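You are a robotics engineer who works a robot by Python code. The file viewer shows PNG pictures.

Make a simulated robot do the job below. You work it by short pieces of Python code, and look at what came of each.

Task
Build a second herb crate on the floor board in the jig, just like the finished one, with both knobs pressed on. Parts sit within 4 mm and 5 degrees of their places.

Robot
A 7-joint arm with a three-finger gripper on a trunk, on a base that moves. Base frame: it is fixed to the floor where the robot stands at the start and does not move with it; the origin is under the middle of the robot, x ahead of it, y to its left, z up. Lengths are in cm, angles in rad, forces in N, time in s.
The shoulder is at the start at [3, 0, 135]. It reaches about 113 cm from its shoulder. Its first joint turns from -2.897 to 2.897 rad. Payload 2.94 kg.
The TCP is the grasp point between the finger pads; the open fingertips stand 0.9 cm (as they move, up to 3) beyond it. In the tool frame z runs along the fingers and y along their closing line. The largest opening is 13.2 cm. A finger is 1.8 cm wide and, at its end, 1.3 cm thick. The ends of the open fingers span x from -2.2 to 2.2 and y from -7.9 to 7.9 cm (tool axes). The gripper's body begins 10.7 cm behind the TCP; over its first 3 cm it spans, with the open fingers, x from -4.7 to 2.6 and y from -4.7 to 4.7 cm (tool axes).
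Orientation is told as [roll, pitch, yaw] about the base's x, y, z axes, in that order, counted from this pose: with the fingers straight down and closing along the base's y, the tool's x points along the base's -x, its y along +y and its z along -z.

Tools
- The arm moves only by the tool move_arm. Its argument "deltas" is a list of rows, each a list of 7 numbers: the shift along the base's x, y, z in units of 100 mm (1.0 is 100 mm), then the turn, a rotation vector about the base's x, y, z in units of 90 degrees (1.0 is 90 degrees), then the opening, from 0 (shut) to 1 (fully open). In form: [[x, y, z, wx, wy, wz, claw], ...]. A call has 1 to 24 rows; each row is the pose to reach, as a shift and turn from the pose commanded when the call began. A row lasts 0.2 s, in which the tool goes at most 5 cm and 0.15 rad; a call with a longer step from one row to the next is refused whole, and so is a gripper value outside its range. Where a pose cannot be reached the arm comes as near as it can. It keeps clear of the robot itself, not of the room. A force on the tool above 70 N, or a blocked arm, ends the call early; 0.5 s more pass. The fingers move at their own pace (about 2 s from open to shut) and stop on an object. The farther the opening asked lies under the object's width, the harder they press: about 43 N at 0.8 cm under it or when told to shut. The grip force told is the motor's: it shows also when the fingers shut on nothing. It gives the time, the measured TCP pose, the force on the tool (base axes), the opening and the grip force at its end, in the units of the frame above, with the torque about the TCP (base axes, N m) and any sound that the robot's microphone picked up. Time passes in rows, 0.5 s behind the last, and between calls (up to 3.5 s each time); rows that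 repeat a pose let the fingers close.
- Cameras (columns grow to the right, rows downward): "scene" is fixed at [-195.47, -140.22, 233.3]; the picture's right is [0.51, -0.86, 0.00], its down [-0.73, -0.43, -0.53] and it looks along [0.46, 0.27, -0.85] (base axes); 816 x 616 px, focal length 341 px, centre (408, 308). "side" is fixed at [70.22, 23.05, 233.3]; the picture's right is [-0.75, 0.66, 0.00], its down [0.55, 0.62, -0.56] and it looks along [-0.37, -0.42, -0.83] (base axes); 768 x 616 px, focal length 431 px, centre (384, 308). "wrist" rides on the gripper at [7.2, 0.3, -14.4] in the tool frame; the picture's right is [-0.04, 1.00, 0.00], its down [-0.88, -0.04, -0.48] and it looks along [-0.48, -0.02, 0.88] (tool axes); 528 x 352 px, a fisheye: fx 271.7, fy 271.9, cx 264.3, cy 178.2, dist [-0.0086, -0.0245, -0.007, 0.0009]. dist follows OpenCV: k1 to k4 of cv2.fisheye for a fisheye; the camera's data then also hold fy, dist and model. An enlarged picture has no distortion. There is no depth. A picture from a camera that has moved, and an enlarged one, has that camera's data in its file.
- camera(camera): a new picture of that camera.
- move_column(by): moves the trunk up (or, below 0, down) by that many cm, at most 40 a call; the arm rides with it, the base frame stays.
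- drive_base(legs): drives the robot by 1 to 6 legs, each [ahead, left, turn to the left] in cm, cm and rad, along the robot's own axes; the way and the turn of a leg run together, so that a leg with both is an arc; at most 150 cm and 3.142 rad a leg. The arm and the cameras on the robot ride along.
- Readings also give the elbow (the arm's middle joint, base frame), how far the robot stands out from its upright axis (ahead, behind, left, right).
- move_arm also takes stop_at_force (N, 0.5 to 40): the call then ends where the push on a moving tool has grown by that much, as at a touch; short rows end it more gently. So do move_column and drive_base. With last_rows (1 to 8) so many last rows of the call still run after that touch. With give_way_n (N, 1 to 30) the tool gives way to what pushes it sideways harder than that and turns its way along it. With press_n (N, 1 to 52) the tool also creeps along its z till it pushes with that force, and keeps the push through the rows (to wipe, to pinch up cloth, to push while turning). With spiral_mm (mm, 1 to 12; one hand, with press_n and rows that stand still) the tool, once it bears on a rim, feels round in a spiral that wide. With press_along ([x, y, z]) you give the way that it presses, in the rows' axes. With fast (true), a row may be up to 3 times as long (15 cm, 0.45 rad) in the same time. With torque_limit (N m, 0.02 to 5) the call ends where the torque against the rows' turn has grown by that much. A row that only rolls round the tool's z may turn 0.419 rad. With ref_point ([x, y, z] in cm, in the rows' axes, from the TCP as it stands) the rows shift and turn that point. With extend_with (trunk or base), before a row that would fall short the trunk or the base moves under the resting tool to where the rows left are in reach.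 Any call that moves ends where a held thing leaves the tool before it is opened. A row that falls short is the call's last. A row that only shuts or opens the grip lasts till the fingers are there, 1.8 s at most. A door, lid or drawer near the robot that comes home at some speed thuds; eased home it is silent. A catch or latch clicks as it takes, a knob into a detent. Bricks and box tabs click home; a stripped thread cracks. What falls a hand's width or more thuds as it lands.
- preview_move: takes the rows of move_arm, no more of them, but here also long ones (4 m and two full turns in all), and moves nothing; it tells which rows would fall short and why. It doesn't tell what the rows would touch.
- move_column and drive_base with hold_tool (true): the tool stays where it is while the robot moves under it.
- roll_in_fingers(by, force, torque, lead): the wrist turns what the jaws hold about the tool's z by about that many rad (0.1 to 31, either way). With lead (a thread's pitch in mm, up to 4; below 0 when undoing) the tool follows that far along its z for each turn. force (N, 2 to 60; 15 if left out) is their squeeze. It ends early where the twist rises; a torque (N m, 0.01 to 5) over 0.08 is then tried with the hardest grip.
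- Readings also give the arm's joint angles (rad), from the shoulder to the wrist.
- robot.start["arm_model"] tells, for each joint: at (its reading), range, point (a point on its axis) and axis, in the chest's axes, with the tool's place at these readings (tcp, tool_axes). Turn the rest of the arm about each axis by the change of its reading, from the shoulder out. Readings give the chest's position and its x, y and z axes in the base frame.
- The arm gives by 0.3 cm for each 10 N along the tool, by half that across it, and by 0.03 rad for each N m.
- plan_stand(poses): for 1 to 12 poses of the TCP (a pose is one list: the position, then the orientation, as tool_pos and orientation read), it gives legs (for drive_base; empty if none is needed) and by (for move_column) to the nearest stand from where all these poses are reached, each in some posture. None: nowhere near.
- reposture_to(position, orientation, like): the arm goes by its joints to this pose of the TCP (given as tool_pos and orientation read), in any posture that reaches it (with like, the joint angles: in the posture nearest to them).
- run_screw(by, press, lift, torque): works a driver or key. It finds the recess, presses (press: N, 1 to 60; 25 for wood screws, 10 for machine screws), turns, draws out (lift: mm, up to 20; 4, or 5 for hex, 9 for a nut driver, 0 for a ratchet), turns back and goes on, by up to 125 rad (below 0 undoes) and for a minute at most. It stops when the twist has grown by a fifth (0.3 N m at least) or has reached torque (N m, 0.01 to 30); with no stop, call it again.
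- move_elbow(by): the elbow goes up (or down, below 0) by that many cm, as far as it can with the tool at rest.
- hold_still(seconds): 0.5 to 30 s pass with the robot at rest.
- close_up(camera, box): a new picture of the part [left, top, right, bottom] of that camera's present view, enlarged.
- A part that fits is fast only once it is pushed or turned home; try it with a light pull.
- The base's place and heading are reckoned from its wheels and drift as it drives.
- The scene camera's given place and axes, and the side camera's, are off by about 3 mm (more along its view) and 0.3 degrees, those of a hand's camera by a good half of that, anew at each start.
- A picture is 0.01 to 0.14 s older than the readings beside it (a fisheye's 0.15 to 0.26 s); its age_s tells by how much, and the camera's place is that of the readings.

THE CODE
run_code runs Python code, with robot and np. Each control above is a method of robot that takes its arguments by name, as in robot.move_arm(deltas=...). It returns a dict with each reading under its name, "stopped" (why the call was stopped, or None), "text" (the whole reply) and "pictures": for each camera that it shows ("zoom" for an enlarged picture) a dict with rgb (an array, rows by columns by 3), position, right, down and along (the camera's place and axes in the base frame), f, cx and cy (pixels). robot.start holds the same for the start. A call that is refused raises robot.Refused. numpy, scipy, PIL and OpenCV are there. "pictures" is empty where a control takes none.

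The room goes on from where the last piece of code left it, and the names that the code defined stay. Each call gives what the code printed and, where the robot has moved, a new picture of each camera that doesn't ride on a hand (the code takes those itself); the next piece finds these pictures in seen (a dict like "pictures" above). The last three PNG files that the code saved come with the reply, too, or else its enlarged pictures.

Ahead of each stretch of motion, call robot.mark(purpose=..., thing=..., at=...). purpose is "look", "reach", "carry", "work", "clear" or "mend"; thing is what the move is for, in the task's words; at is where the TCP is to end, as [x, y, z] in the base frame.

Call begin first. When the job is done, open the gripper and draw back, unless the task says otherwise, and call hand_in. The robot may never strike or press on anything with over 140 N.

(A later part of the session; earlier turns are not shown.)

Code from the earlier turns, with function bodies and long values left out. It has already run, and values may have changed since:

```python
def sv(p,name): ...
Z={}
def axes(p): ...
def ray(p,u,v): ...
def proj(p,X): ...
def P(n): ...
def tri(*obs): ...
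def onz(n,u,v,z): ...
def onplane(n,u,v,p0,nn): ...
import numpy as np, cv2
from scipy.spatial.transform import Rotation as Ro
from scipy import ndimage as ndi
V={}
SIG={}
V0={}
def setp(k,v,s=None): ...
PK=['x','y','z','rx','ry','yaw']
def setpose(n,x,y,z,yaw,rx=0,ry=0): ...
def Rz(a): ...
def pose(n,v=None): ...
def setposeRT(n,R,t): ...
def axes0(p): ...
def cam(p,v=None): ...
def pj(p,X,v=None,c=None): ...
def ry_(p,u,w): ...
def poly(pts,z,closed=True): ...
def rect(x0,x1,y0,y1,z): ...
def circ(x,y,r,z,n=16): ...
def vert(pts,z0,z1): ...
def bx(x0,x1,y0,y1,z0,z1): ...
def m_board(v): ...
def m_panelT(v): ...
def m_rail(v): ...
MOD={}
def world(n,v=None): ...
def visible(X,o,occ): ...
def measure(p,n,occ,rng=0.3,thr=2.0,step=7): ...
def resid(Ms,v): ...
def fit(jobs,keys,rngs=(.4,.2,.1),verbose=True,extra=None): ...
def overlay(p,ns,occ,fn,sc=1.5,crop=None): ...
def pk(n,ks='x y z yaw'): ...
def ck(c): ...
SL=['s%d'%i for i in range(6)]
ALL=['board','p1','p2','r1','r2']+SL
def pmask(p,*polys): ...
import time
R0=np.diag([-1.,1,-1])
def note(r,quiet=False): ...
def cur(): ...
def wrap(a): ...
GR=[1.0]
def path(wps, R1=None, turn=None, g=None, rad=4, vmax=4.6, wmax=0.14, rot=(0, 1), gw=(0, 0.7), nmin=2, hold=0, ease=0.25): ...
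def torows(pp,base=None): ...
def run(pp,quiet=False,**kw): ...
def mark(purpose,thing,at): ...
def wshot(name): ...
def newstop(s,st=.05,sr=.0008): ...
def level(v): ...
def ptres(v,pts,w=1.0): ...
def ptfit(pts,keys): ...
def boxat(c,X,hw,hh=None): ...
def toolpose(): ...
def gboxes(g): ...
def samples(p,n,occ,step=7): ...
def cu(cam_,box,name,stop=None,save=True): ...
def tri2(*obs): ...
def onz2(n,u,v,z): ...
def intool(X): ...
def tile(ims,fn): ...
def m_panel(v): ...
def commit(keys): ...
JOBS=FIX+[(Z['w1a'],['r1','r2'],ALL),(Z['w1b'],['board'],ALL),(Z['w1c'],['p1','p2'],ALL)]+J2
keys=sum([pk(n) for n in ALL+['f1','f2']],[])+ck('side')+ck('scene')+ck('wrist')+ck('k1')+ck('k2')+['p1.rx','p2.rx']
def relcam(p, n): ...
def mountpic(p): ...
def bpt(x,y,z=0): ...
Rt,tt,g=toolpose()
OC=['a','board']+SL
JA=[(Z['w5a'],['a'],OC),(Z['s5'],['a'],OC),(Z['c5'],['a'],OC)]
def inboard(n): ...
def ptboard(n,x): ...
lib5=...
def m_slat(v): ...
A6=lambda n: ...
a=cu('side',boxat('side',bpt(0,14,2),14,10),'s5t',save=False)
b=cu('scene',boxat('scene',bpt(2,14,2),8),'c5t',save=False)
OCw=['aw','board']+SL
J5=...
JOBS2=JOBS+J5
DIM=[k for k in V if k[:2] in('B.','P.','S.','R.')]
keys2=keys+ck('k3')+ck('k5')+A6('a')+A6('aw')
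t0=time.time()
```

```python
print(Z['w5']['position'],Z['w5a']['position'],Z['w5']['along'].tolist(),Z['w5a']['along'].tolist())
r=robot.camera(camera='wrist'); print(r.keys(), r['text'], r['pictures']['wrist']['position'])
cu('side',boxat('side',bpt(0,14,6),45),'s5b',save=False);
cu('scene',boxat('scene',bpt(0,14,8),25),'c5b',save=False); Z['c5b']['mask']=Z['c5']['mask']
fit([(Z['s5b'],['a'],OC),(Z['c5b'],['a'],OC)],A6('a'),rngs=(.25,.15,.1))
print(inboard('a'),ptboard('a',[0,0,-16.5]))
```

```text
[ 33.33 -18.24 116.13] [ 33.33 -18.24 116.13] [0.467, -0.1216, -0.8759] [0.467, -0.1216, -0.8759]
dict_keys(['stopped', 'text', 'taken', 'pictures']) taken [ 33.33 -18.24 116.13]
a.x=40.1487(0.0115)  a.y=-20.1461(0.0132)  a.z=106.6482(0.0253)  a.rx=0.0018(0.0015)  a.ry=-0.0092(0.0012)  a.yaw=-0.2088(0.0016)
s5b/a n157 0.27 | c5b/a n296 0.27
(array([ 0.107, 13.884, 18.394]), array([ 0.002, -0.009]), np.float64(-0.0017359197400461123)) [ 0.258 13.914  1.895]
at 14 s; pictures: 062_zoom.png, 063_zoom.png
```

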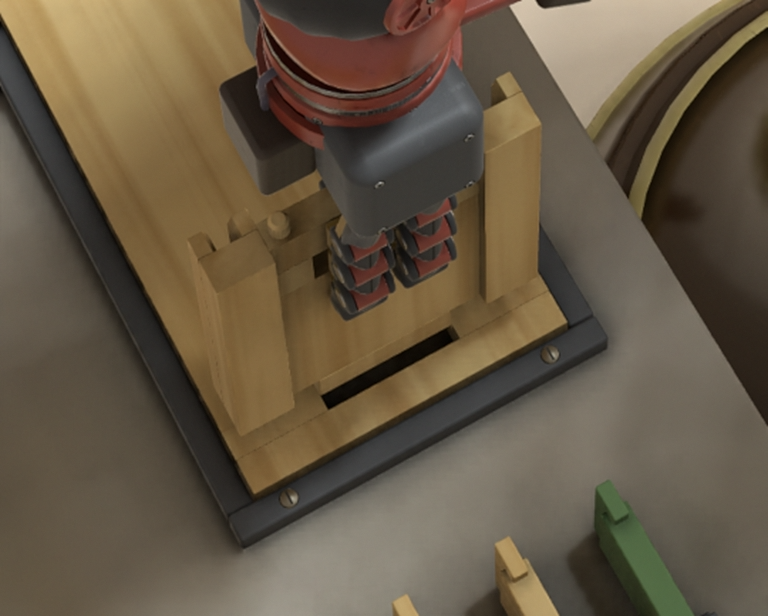

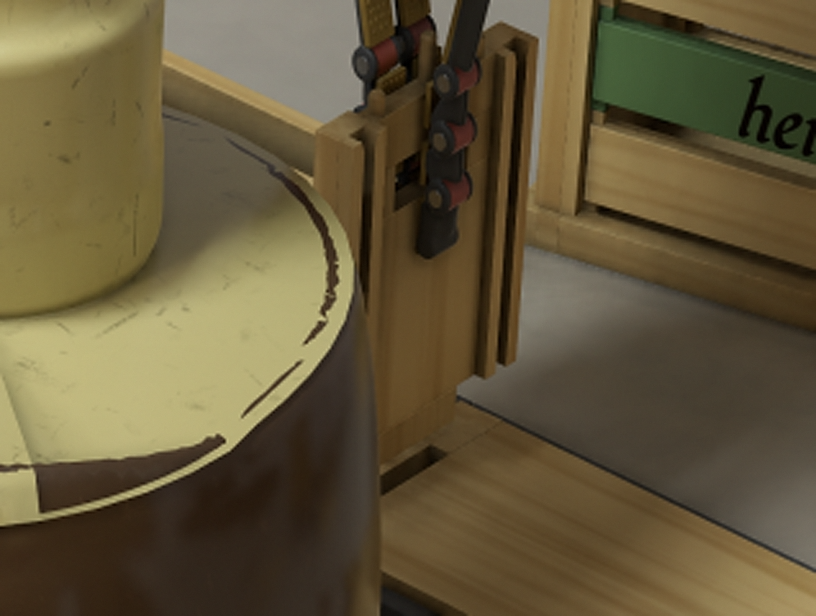

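```python
for k,v in {'B.w':7.2,'B.l':16.2,'B.my':14.0,'P.w':6.7,'P.wi':4.3,'P.d':1.3,'P.do':1.1,'P.t':.6,'P.g0':5.1,'P.g1':5.9,'P.gd':.4,'P.gc':.2,'R.l':6.8,'R.w':1.4,'R.h':1.2,'R.hx':3.6,'S.t':.6}.items(): setp(k,v,.005)
def goal(n,Rd,td):
    R,t=pose(n); D=Rd@R.T; p,Rc=cur(); return td+D@(p-t), D@Rc
for k in PK: V['a.'+k]=.6*V['a.'+k]+.4*V['aw.'+k]
Rb,tb=pose('board')
tgt,Rg=goal('a',Rb,bpt(0,14,V['P.h'])); print(tgt-cur()[0])
def descend(tgt,Rg,pre,step=.45,over=0.0,g=None,n0=2):
    p,Rc=cur(); D=Rg@Rc.T; d=tgt-p; g=GR[0] if g is None else g; rv=Ro.from_matrix(D).as_rotvec()
    d0=d+[0,0,pre]; pp=[(d0*np.array([min(1,(i+1)/(n0-.6))]*2+[(i+1)/n0]),Ro.from_rotvec(rv*min(1,(i+1)/(n0-.6))).as_matrix(),g) for i in range(n0)]
    n=int(np.ceil((pre+over)/step))
    return pp+[(d0-[0,0,(pre+over)*(i+1)/n],D,g) for i in range(n)]
mark('carry','first end panel',tgt)
r=run(descend(tgt,Rg,2.5,step=.35,over=.1),stop_at_force=10); print(tgt)
cu('side',boxat('side',bpt(0,14,6),45),'s6');
cu('scene',boxat('scene',bpt(0,14,8),25),'c6'); Z['c6']['mask']=Z['c5']['mask']
```

```text
[-0.13   0.068 -3.348]
t 16.7 pos [40.26, -20.04, 98.44] ori [-0.006, 0.003, -0.207] F [-2.6, -1.2, 6.9] T [-0.1, 0.02, -0.05] grip 1.2 43.3 stop: None
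    ["joints allow a turn about the tool's z of: [2.793, -3.142]"]
[ 40.16  -20.182  98.422]
at 17 s; pictures: scene, side, s6.png, c6.png
```

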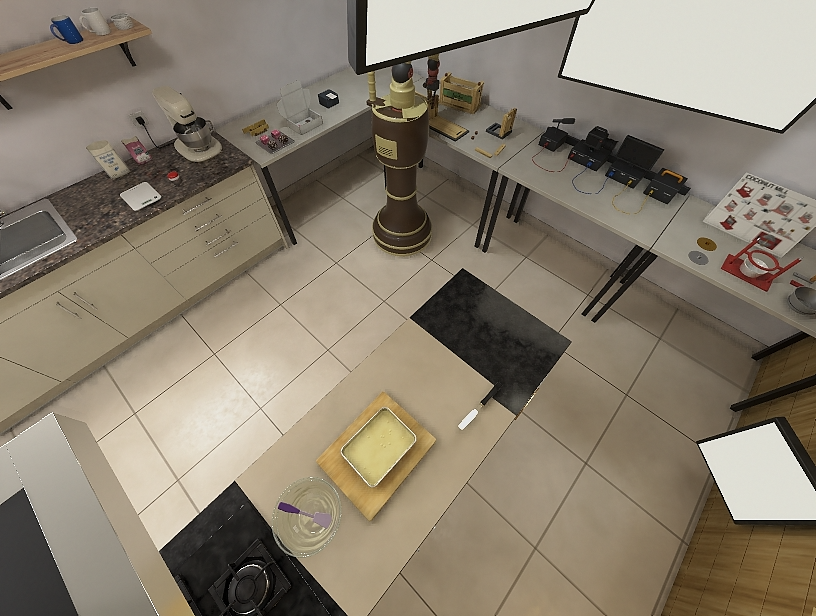

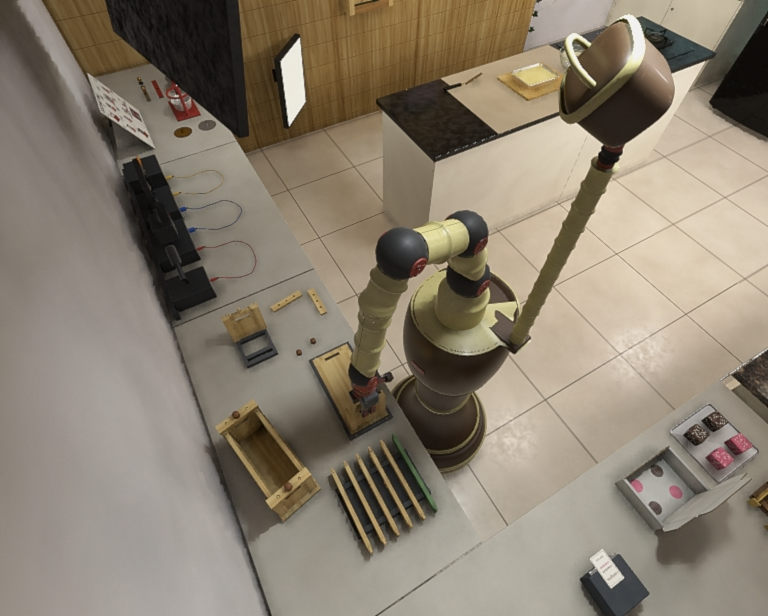

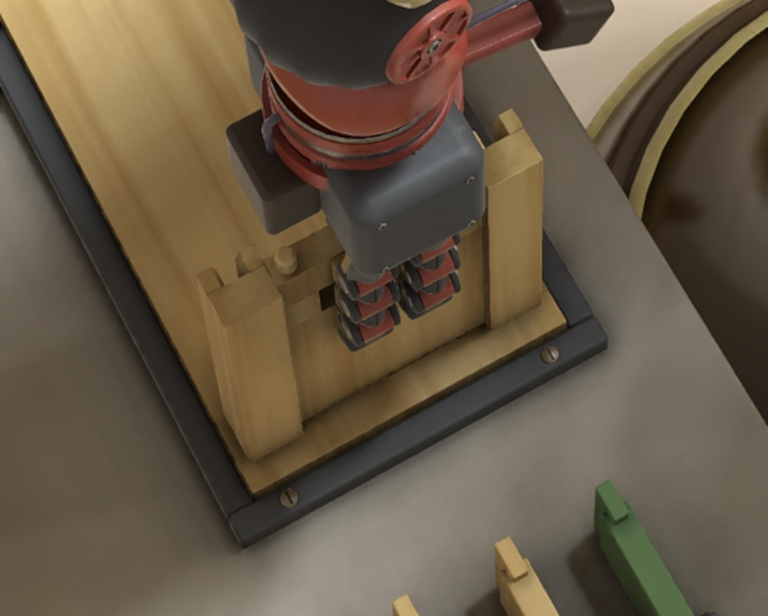

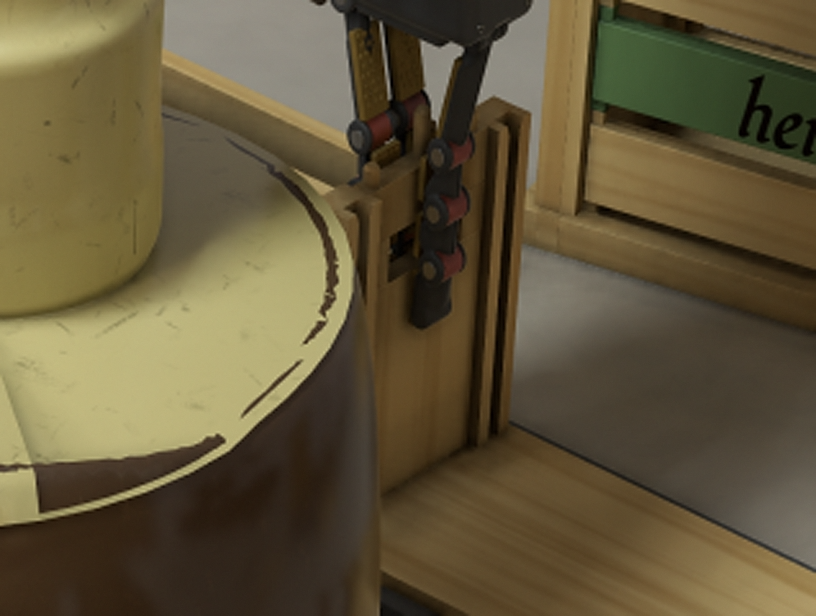

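```python
setposeRT('a',Rb,bpt(0,14,15.1))
fit([(Z['s6'],['a'],OC),(Z['c6'],['a'],OC)],A6('a'),rngs=(.25,.15,.1)); print(inboard('a'))
mark('work','first end panel',cur()[0])
r=note(robot.move_arm(deltas=[[-.004,-.004,0,0,0,0,0]]*3,press_n=20))
cu('side',boxat('side',bpt(0,14,6),45),'s6',save=False);
cu('scene',boxat('scene',bpt(0,14,8),25),'c6',save=False); Z['c6']['mask']=Z['c5']['mask']
fit([(Z['s6'],['a'],OC),(Z['c6'],['a'],OC)],A6('a'),rngs=(.25,.15,.1)); print(inboard('a'))
tile([overlay(Z['s6'],OC,OC,None,2,(170,50,620,520)),overlay(Z['c6'],OC,OC,None,2,(300,60,560,520))],'o3.png')
```

```text
a.x=40.1275(0.0137)  a.y=-20.0604(0.0149)  a.z=103.3588(0.0323)  a.rx=-0.0017(0.0017)  a.ry=0.0004(0.0013)  a.yaw=-0.2077(0.0018)
s6/a n149 0.31 | c6/a n234 0.28
(array([ 0.069, 13.963, 15.105]), array([-0.002,  0.   ]), np.float64(-0.000646527740076397))
t 17.5 pos [40.27, -20.04, 98.44] ori [-0.006, 0.003, -0.207] F [-3.1, 2.0, 18.7] T [0.14, 0.25, 0.01] grip 1.2 43.1 stop: None
    ['mean force: [-2.12, 0.48, 17.22]', "joints allow a turn about the tool's z of: [2.793, -3.142]"]
a.x=40.1485(0.0134)  a.y=-20.0609(0.0147)  a.z=103.3602(0.0318)  a.rx=-0.0018(0.0017)  a.ry=0.0003(0.0013)  a.yaw=-0.2082(0.0018)
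s6/a n150 0.30 | c6/a n237 0.27
(array([ 0.089, 13.967, 15.106]), array([-0.002,  0.   ]), np.float64(-0.0011737279055400477))
at 18 s; pictures: scene, side, o3.png
```

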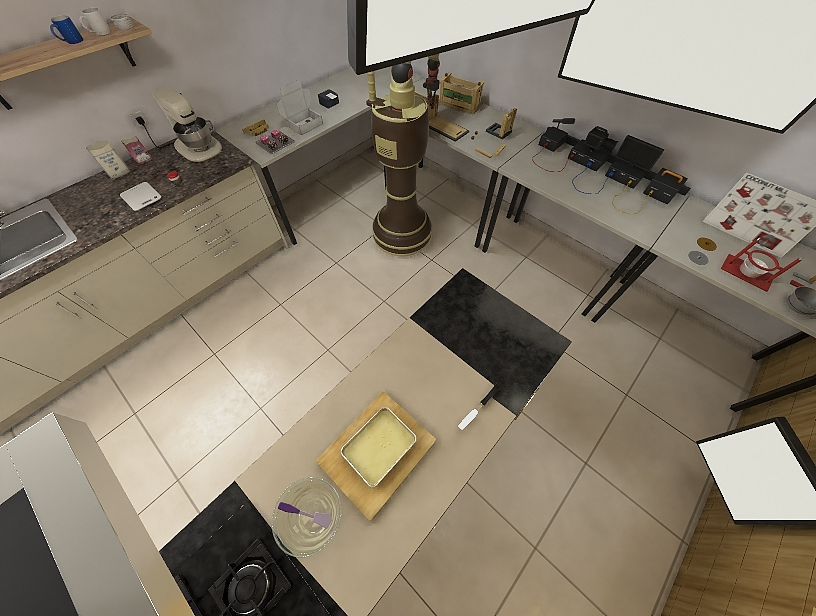

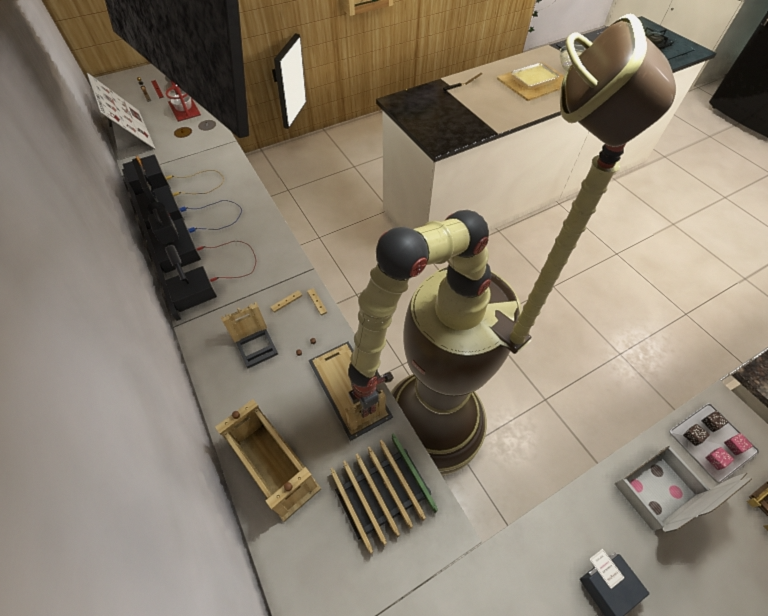

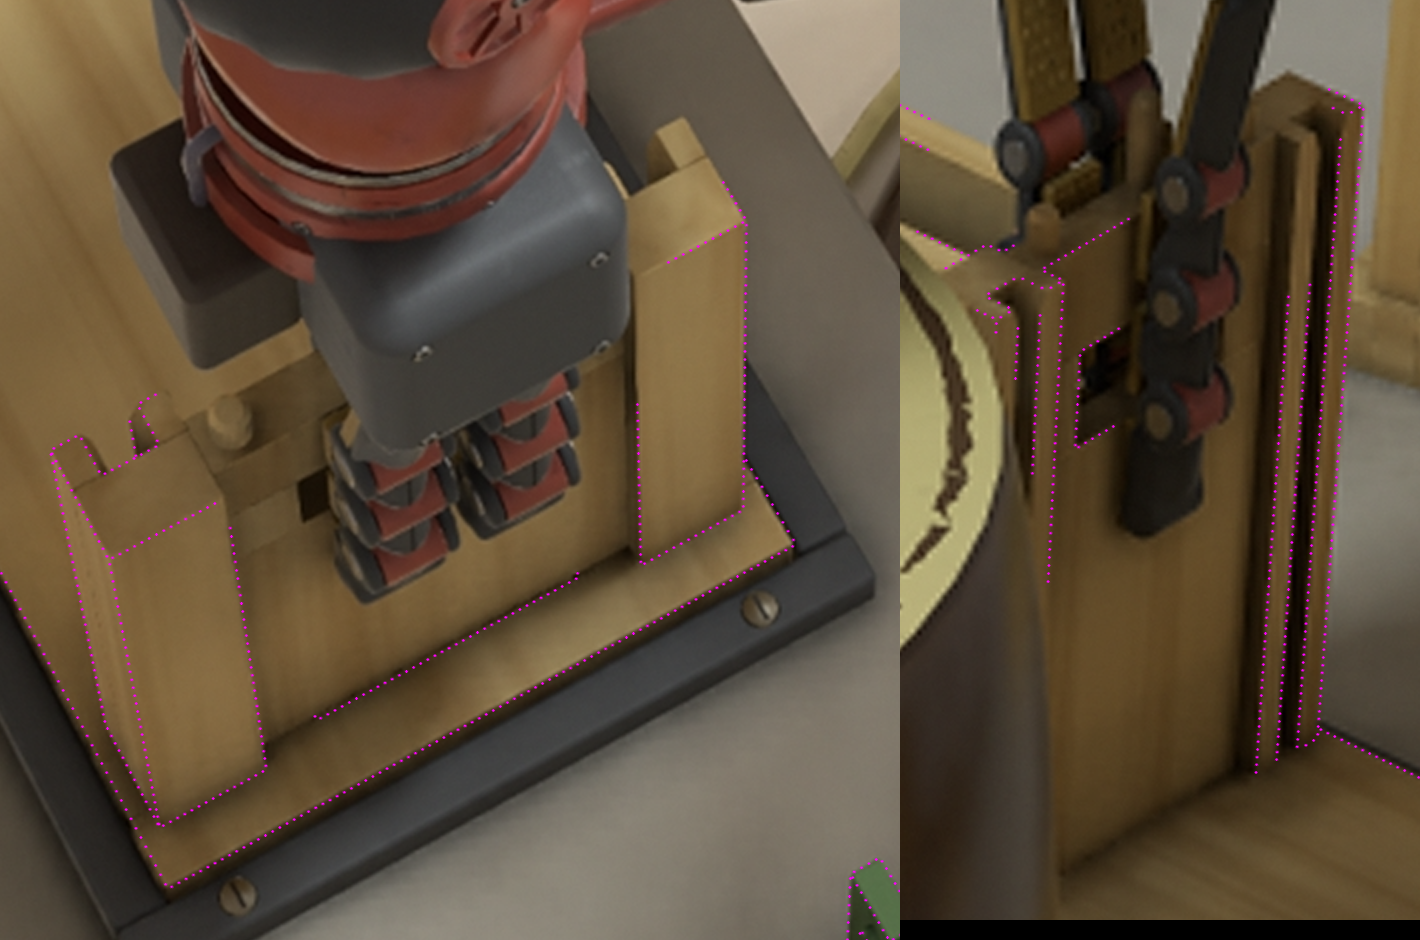

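```python
p0,Rc=cur()
mark('clear','first end panel',p0+[0,0,12])
I3=np.eye(3)
r=run([(np.array([0,0,.35]),I3,0.1),(np.array([0,0,.35]),I3,0.32)])
p0,Rc=cur()
R,t=pose('p2'); tgt=t+R@[0.1,0,-4.9]
mark('reach','second end panel',tgt)
pp=path([p0+[0,0,14],t+[0,0,9],tgt],Rz(V['p2.yaw']),rad=4,rot=(.2,.8),ease=.2,hold=1); print(len(pp))
r=run(pp); print(tgt)
cu('wrist',[170,0,360,200],'w7',stop='k7');
cu('side',boxat('side',bpt(0,14,6),45),'s7');
cu('scene',boxat('scene',bpt(0,14,8),25),'c7',save=False); Z['c7']['mask']=Z['c5']['mask']
fit([(Z['s7'],['a'],OC),(Z['c7'],['a'],OC)],A6('a'),rngs=(.25,.15,.1)); print(inboard('a'))
newstop('k7',.3,.004)
fit([(Z['w7'],['p2'],['p2'])],ck('k7'),rngs=(.2,.1,.05))
Rr,tr=relcam(Z['w7'],'p2'); print(tr,Ro.from_matrix(R0@Rr).as_rotvec())
overlay(Z['w7'],['p2'],[],'w7.png');
```

```text
t 18.6 pos [40.23, -20.04, 98.08] ori [-0.006, 0.004, -0.205] F [-1.1, 0.0, -0.3] T [0.01, 0.0, 0.0] grip 4.22 0.0 stop: None
    ["joints allow a turn about the tool's z of: [2.793, -3.142]"]
23
t 24.3 pos [52.17, -76.88, 98.5] ori [-0.001, 0.0, -0.206] F [0.8, -0.4, 0.7] T [0.0, 0.0, -0.01] grip 4.22 0.1 stop: None
    ["joints allow a turn about the tool's z of: [3.491, -2.269]"]
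[ 52.256 -76.705  98.66 ]
a.x=40.1373(0.0089)  a.y=-20.0778(0.0068)  a.z=103.3507(0.0147)  a.rx=-0.0003(0.0012)  a.ry=-0.0001(0.0012)  a.yaw=-0.2074(0.0013)
s7/a n294 0.21 | c7/a n321 0.31
(array([ 0.082, 13.948, 15.097]), array([-0., -0.]), np.float64(-0.0003243807839268407))
k7.t0=-0.0477(0.0188)  k7.t1=0.0248(0.0188)  k7.t2=-0.1274(0.0237)  k7.r0=0.0054(0.0009)  k7.r1=-0.0005(0.0017)  k7.r2=-0.0007(0.0018)
w7/p2 n125 0.25
[ 0.182  0.239 -4.978] [-0.003 -0.008 -0.   ]
at 24 s; pictures: scene, side, s7.png, w7.png
```

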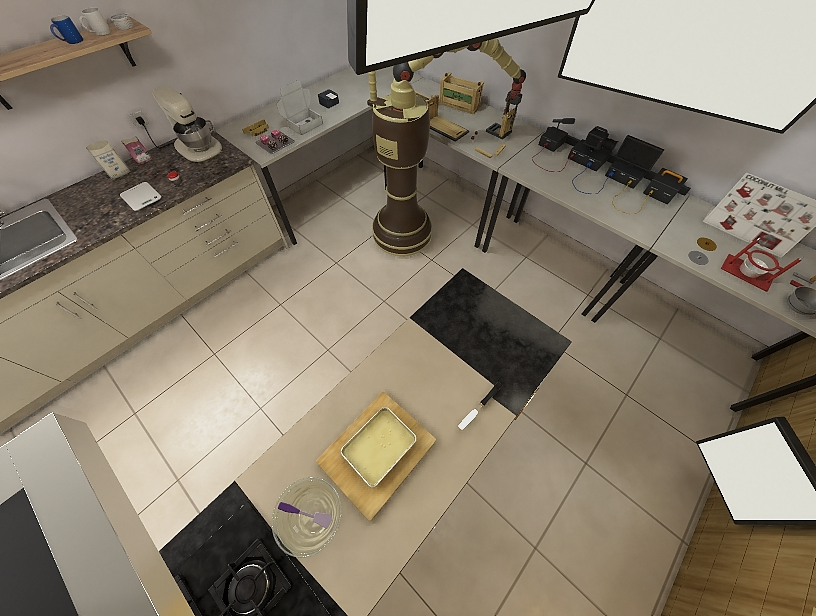

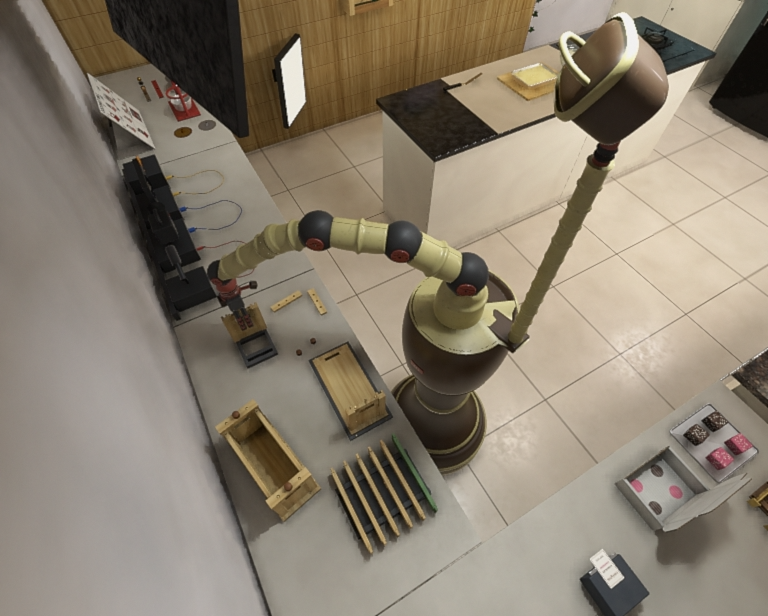

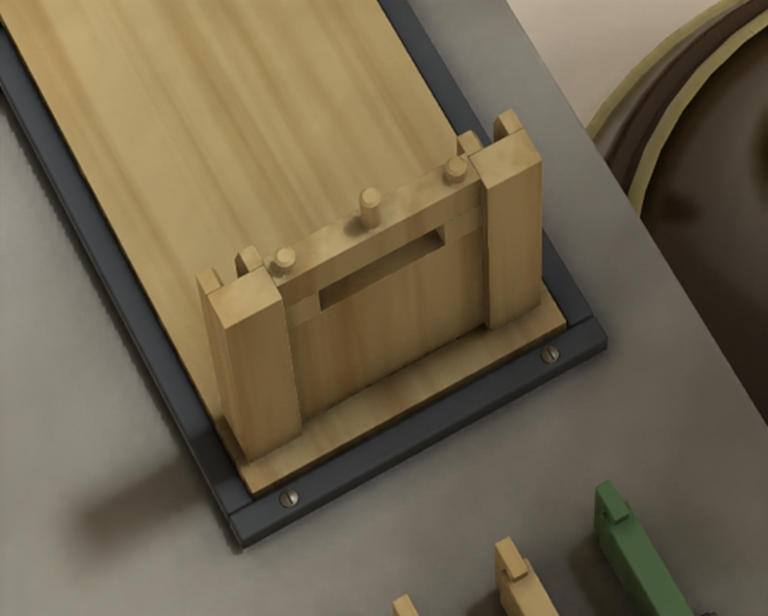

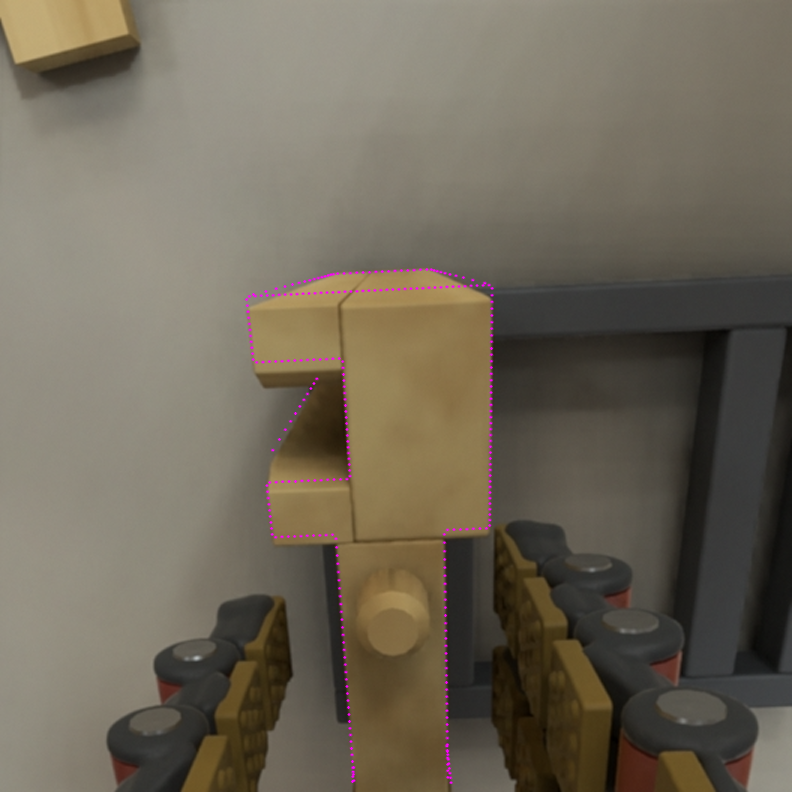

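```python
Rt,tt,g=toolpose()
tgt=tt+Rt@[0.03,0.2,0]
pp=path([tgt],None,g=0.12,gw=(0,1)); pp+= [(pp[-1][0],pp[-1][1],0.0)]
r=run(pp)
assert 1.0<r['grip_width']<1.4 and r['finger_force']>30
p0,Rc=cur()
home=bpt(-0.05,-14,15.1-4.95)
mark('carry','second end panel',home)
pp=path([p0+[0,0,6.5],home+[0,0,6.0],home+[0,0,3.0]],Rz(V['board.yaw']-np.pi),turn=-np.pi,rad=3.5,rot=(.09,.96),wmax=.148,ease=.14,hold=2); print(len(pp))
# lift rows are slow when tied to the turn: thin them so the whole carry flows
i0=max(i for i,a in enumerate(pp) if np.allclose(a[1],I3)); pp=pp[:i0+1][::-1][::2][::-1]+pp[i0+1:]; print(len(pp))
r=run(pp); print(home+[0,0,3.0],r['joint angles'])
wshot('w8')
cu('side',boxat('side',bpt(0,-14,8),45),'s8');
cu('scene',boxat('scene',bpt(0,-14,9),25),'c8');
```

```text
t 26.4 pos [52.24, -76.66, 98.53] ori [0.002, 0.005, -0.207] F [0.1, 0.1, 0.3] T [0.04, 0.02, 0.01] grip 1.21 43.0 stop: None
    ["joints allow a turn about the tool's z of: [3.491, -2.269]"]
30
29
t 30.2 pos [42.44, -60.61, 104.8] ori [-0.003, 0.0, -1.98] F [-0.7, 0.2, -1.7] T [-0.04, -0.02, 0.03] grip 1.21 43.0 stop: None
    ["joints allow a turn about the tool's z of: [1.745, -4.189]"]
t 33.2 pos [34.19, -47.4, 101.64] ori [0.003, -0.009, 2.93] F [-0.1, -1.1, -1.1] T [0.01, 0.0, -0.03] grip 1.21 42.7 stop: None
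    ['mean force: [-0.17, 0.13, -1.95]', "joints allow a turn about the tool's z of: [0.175, -5.585]"]
[ 34.262 -47.402 101.404] [0.677, 0.257, 0.691, 1.861, -0.014, 0.337, 2.688]
at 33 s; pictures: scene, side, w8.png, s8.png, c8.png
```

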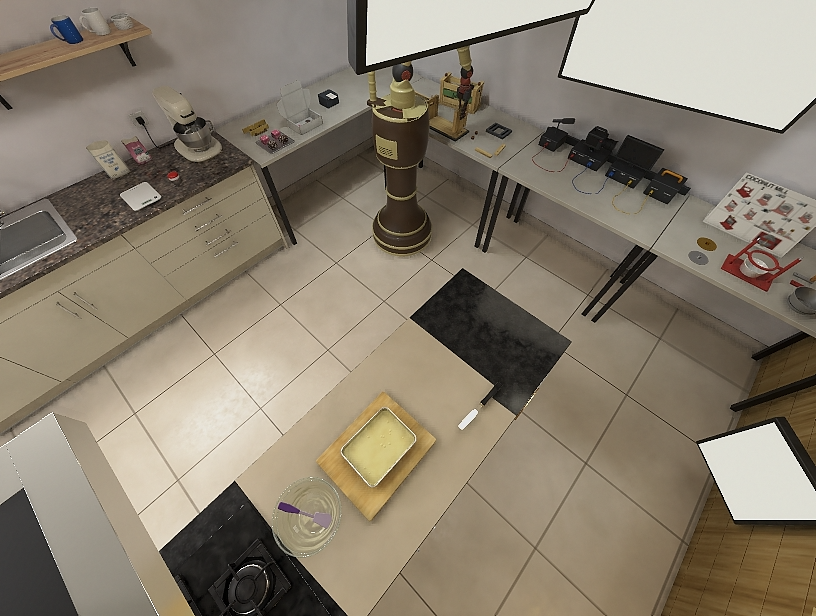

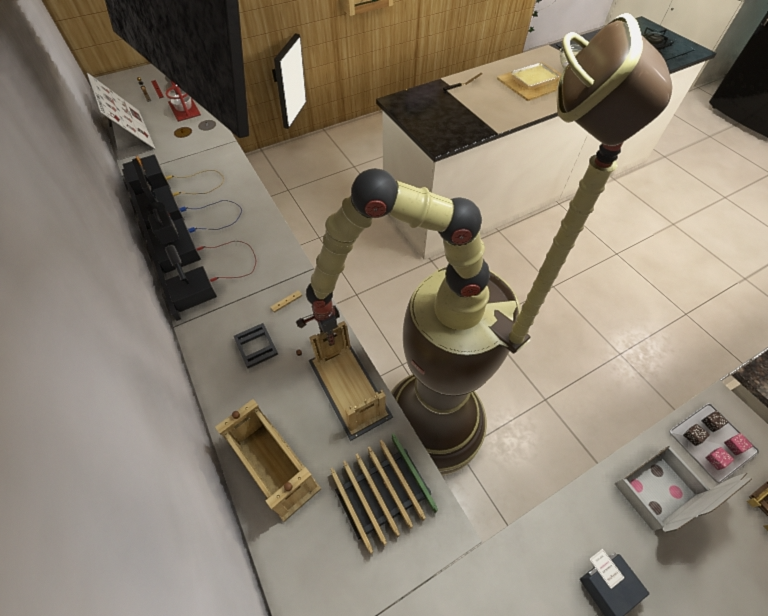

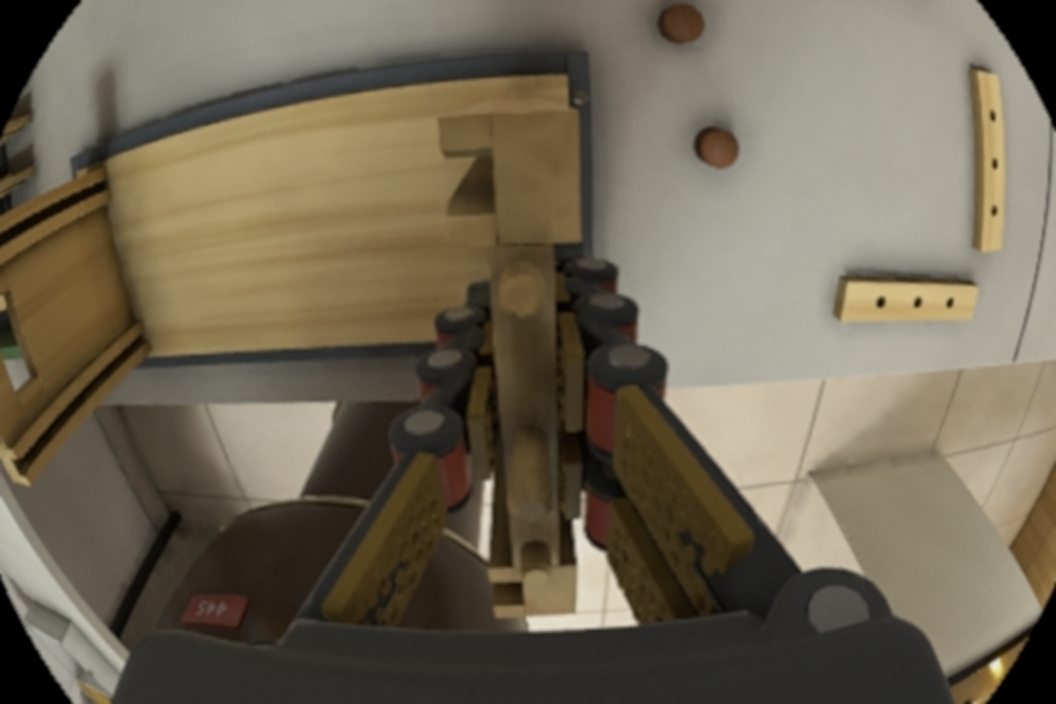

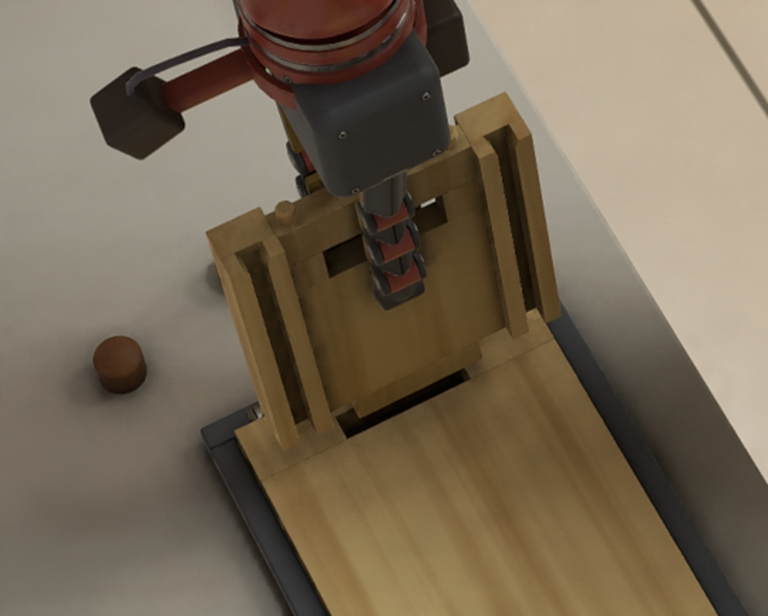

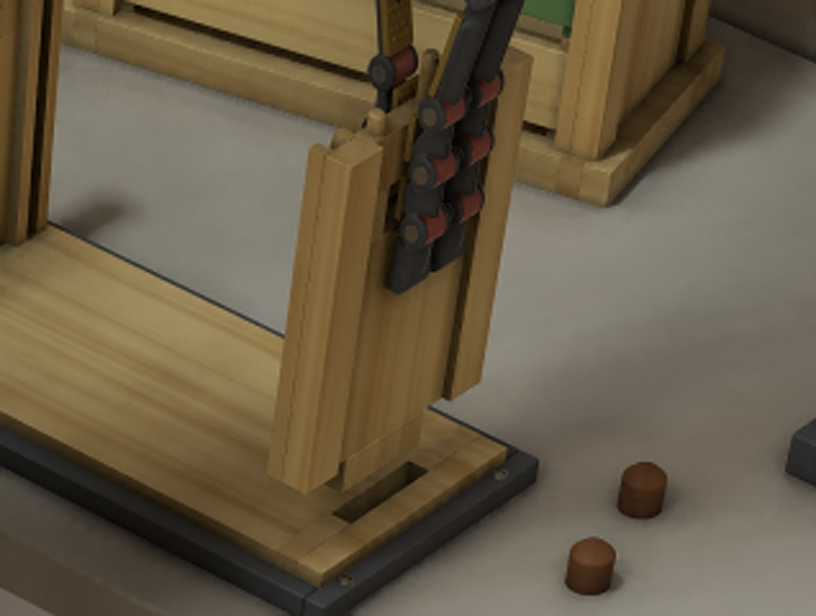

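```python
cu('wrist',[195,20,310,150],'w8a',stop='k8',save=False)
cu('wrist',[0,40,220,245],'w8b',stop='k8',save=False)
cu('wrist',[405,25,515,170],'w8c',stop='k8',save=False)
cu('wrist',[230,230,300,315],'w8d',stop='k8',save=False); Z['w8d'].pop('tool')
cu('wrist',[315,0,385,95],'w8k',stop='k8',save=False)
pmask(Z['w8d'],[(0,0),(165,0),(165,250),(0,250)],[(195,0),(335,0),(340,350),(240,350)],[(350,0),(528,0),(528,300),(420,300),(420,180),(350,180)])
pmask(Z['w8a'],[(245,450),(345,450),(345,420),(528,420),(528,528),(245,528)])
Rt,tt,g=toolpose(); MOD['b']=MOD['bw']=m_panel
setposeRT('b',Rt@R0,tt+Rt@[.1,0.05,-4.95])
OC=['a','b','board']; OCw=['a','bw','board']
fit([(Z['s8'],['b'],OC),(Z['c8'],['b'],OC)],A6('b'),rngs=(.3,.15,.1)); print(inboard('b'),ptboard('b',[0,0,-16.5]))
newstop('k8',.3,.004)
J8=[(Z['w8a'],['board'],OC),(Z['w8b'],['board','a'],OC),(Z['w8c'],['r1','r2'],OC)]
fit(J8,ck('k8'),rngs=(.4,.2,.08))
setposeRT('bw',*pose('b'))
fit([(Z['w8a'],['bw'],OCw),(Z['w8d'],['bw'],OCw)],A6('bw'),rngs=(.15,.08,.04)); print(inboard('bw'),ptboard('bw',[0,0,-16.5]),relcam(Z['w8a'],'bw'))
tile([overlay(Z[n],OCw,OCw,None,1) for n in ['w8a','w8d','w8b']],'o1.png')
tile([overlay(Z['s8'],OC,OC,None,2,(170,50,620,520)),overlay(Z['c8'],OC,OC,None,2,(250,30,560,600))],'o3.png')
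```

```text
b.x=34.7036(0.0162)  b.y=-47.4388(0.0272)  b.z=106.6321(0.0439)  b.rx=-0.0086(0.0054)  b.ry=-0.0152(0.0018)  b.yaw=2.9345(0.0033)
s8/b n212 0.22 | c8/b n185 3.19
(array([  0.389, -13.945,  18.378]), array([0.009, 0.015]), np.float64(3.1415469463601995)) [  0.138 -13.803   1.881]
k8.t0=0.0161(0.0606)  k8.t1=-0.1319(0.0351)  k8.t2=-0.1621(0.0132)  k8.r0=-0.0026(0.0013)  k8.r1=-0.0050(0.0010)  k8.r2=0.0057(0.0005)
w8a/board n6 5.82 | w8b/board n42 0.75 | w8b/a n275 0.41 | w8c/r1 n60 0.56 | w8c/r2 n98 0.38
bw.x=34.5931(0.0017)  bw.y=-47.5305(0.0008)  bw.z=106.5829(0.0043)  bw.rx=-0.0233(0.0023)  bw.ry=-0.0148(0.0006)  bw.yaw=2.9221(0.0002)
w8a/bw n182 0.25 | w8d/bw n221 0.28
(array([  0.3  , -14.058,  18.329]), array([0.024, 0.015]), np.float64(3.129147478392148)) [  0.06  -13.67    1.835] (array([[-1.   ,  0.   ,  0.004],
       [ 0.   ,  1.   ,  0.024],
       [-0.004,  0.024, -1.   ]]), array([ 0.108,  0.124, -4.959]))
at 33 s; pictures: o1.png, o3.png
```

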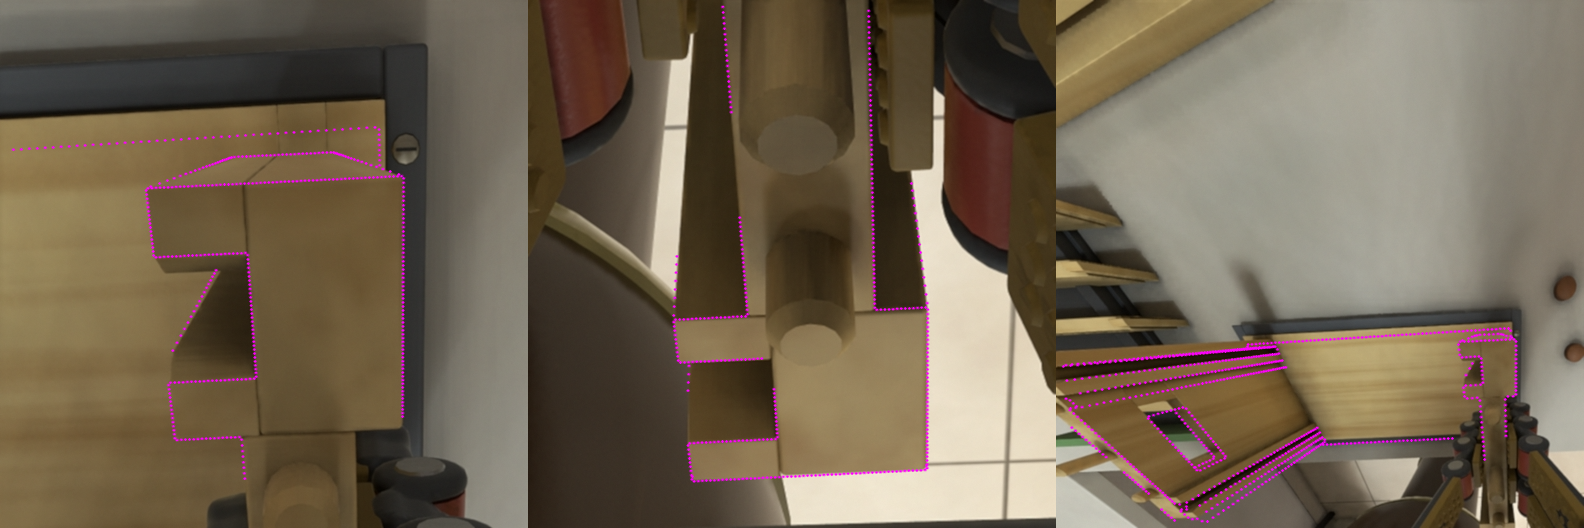

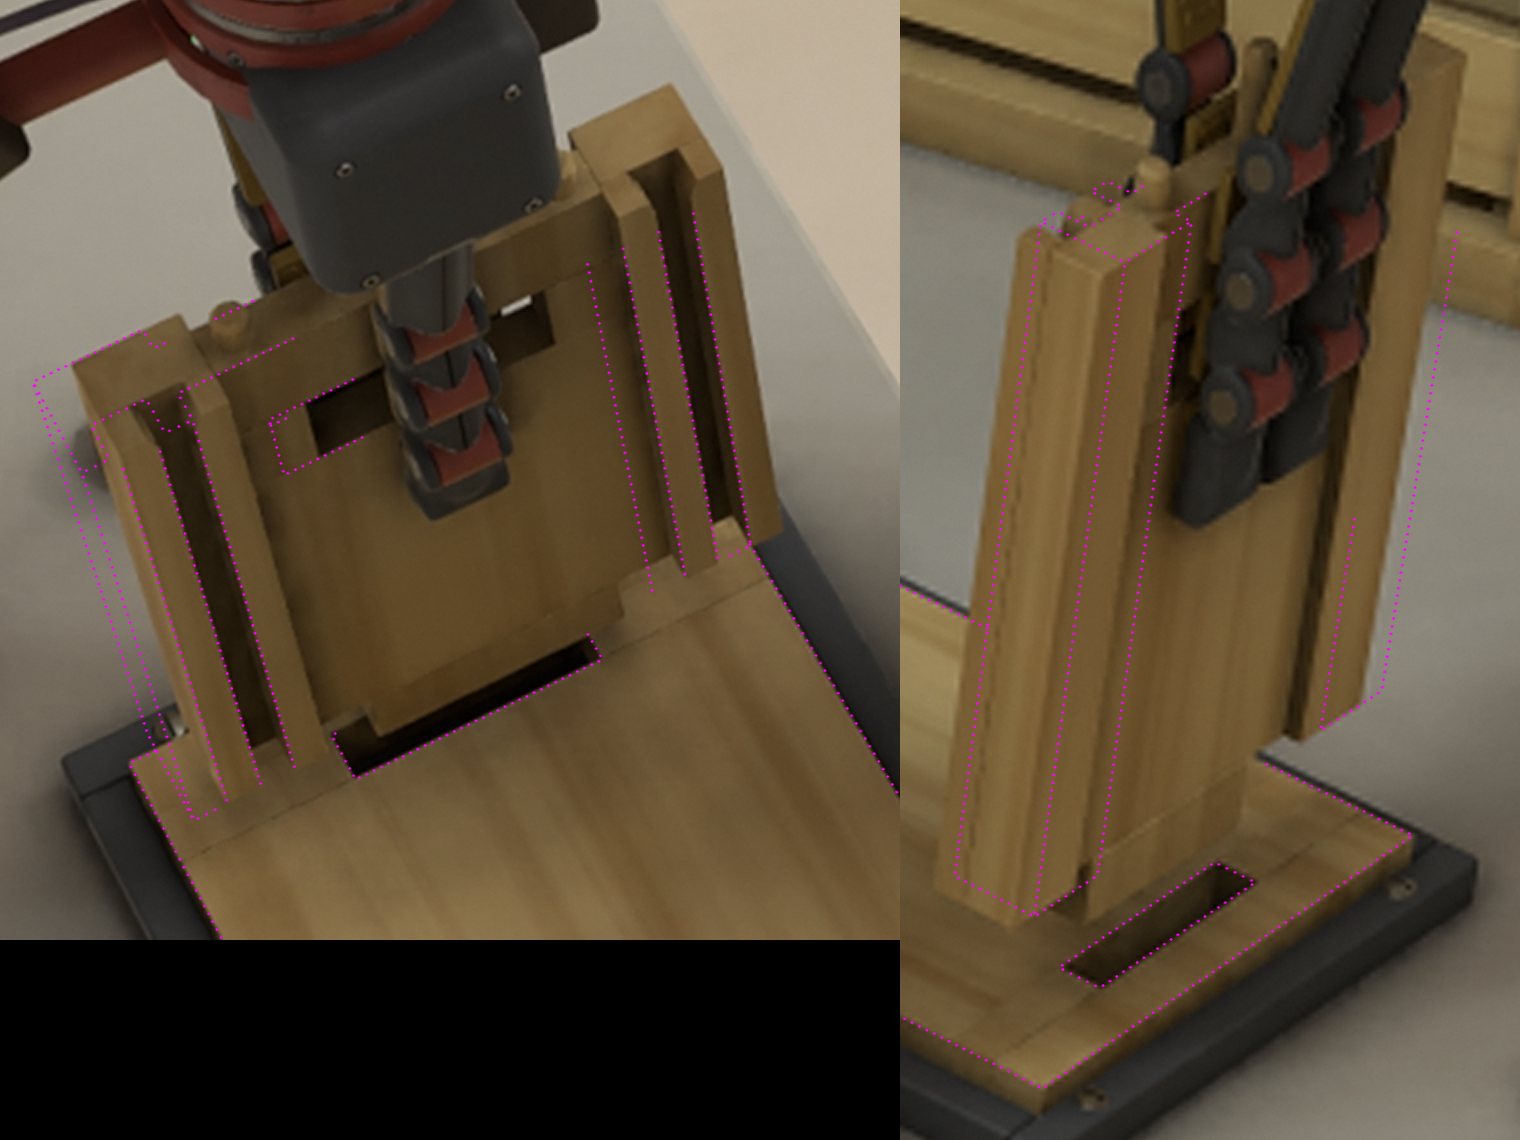

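```python
lib6=r'''
def gradim(p):
    if '_gx' not in p:
        up=max(1,p['f']/{'side':2586,'scene':2046,'wrist':1000}[p['cam']])
        g=ndi.gaussian_filter(p['rgb'].astype(np.float32),(1.0*up,1.0*up,0)); p['_gy'],p['_gx']=np.gradient(g,axis=(0,1)); p['_up']=up
    return p['_gx'],p['_gy'],p['_up']
def coarse(jobs,rxy=.8,rz=.4,step=.1):
    # best common world shift of the objects in jobs
    ax=np.arange(-rxy,rxy+1e-6,step); az=np.arange(-rz,rz+1e-6,step)
    G=np.array(np.meshgrid(ax,ax,az,indexing='ij')).reshape(3,-1).T; S=np.zeros(len(G))
    for p,ns,occ in jobs:
        gx,gy,up=gradim(p); c=cam(p); H,W=gx.shape[:2]
        for n in ns:
            I,T,uv,tg,X=samples(p,n,occ,8)
            if not len(I): continue
            cnt=np.bincount(I)[I]; w=1/np.sqrt(cnt)
            q=np.nan_to_num(pj(p,(X[None]+G[:,None]).reshape(-1,3),c=c)).reshape(len(G),-1,2).astype(int)
            a=np.clip(q[...,0],0,W-1); b=np.clip(q[...,1],0,H-1)
            e=np.linalg.norm(gx[b,a]*(-tg[:,1])[None,:,None]+gy[b,a]*tg[:,0][None,:,None],axis=2)*up
            S+=(np.sqrt(np.minimum(e,20))*w).sum(1)
    return G[S.argmax()]
def shift(n,d):
    for k,a in zip('xyz',d): V[n+'.'+k]+=a; V0[n+'.'+k]=V[n+'.'+k]
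def fitobj(n,pics,occ,rngs=(.12,.08,.08),ks='x y z rx ry yaw',rxy=.8,verbose=True):
    J=[(Z[p],[n],occ) for p in pics]; d=coarse(J,rxy); shift(n,d)
    fit(J,pk(n,ks),rngs=rngs,verbose=verbose); print(n,'coarse',d,'in board',*inboard(n))
def fitstop(s,J,rngs=(.15,.08,.06),verbose=True):
    newstop(s,.3,.004); d=-axes0(J[0][0])@coarse(J)
    for i in range(3): V[s+'.t%d'%i]=d[i]
    fit(J,ck(s),rngs=rngs,verbose=verbose)
'''
open('lib6.py','w').write(lib6); exec(lib6)
setposeRT('b',Rt@R0,tt+Rt@[.1,0.05,-4.95])
fitobj('b',['s8','c8'],OC); print(ptboard('b',[0,0,-16.5]))
cu('wrist',[45,40,220,195],'w8e',stop='k8',save=False)
J8=[(Z['w8a'],['board'],OC),(Z['w8b'],['a'],OC),(Z['w8e'],['board'],OC),(Z['w8c'],['r1','r2'],OC)]
fitstop('k8',J8)
setposeRT('bw',*pose('b'))
fitobj('bw',['w8a','w8d'],OCw,rngs=(.08,.04,.04)); print(ptboard('bw',[0,0,-16.5]),relcam(Z['w8a'],'bw'))
tile([overlay(Z[n],OCw+['r1','r2'],OCw,None,1) for n in ['w8a','w8c','w8b']],'o1.png')
tile([overlay(Z['s8'],OC,OC,None,2,(170,50,620,520)),overlay(Z['c8'],OC,OC,None,2,(250,30,560,600))],'o3.png')
```

```text
b.x=33.9197(0.0094)  b.y=-47.2710(0.0139)  b.z=106.6360(0.0222)  b.rx=-0.0097(0.0020)  b.ry=-0.0148(0.0010)  b.yaw=2.9326(0.0016)
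s8/b n305 0.25 | c8/b n245 0.25
b coarse [-0.4  0.3  0.1] in board [ -0.412 -13.942  18.382] [0.01  0.015] 3.1397002568610852
[ -0.656 -13.782   1.885]
k8.t0=-0.2404(0.0159)  k8.t1=0.4211(0.0203)  k8.t2=0.1082(0.0080)  k8.r0=-0.0041(0.0007)  k8.r1=0.0028(0.0003)  k8.r2=0.0006(0.0002)
w8a/board n54 0.07 | w8b/a n332 0.30 | w8e/board n116 0.16 | w8c/r1 n94 0.32 | w8c/r2 n135 0.13
bw.x=33.9872(0.0069)  bw.y=-47.2118(0.0017)  bw.z=106.6208(0.0047)  bw.rx=-0.0118(0.0017)  bw.ry=-0.0139(0.0007)  bw.yaw=2.9303(0.0002)
w8a/bw n143 0.32 | w8d/bw n221 0.24
bw coarse [-0.   0.1 -0.1] in board [ -0.358 -13.87   18.367] [0.012 0.014] 3.137392185568167
[ -0.588 -13.675   1.87 ] (array([[-1.   ,  0.   ,  0.002],
       [ 0.   ,  1.   ,  0.017],
       [-0.002,  0.017, -1.   ]]), array([ 0.07 ,  0.123, -4.955]))
at 33 s; pictures: o1.png, o3.png
```

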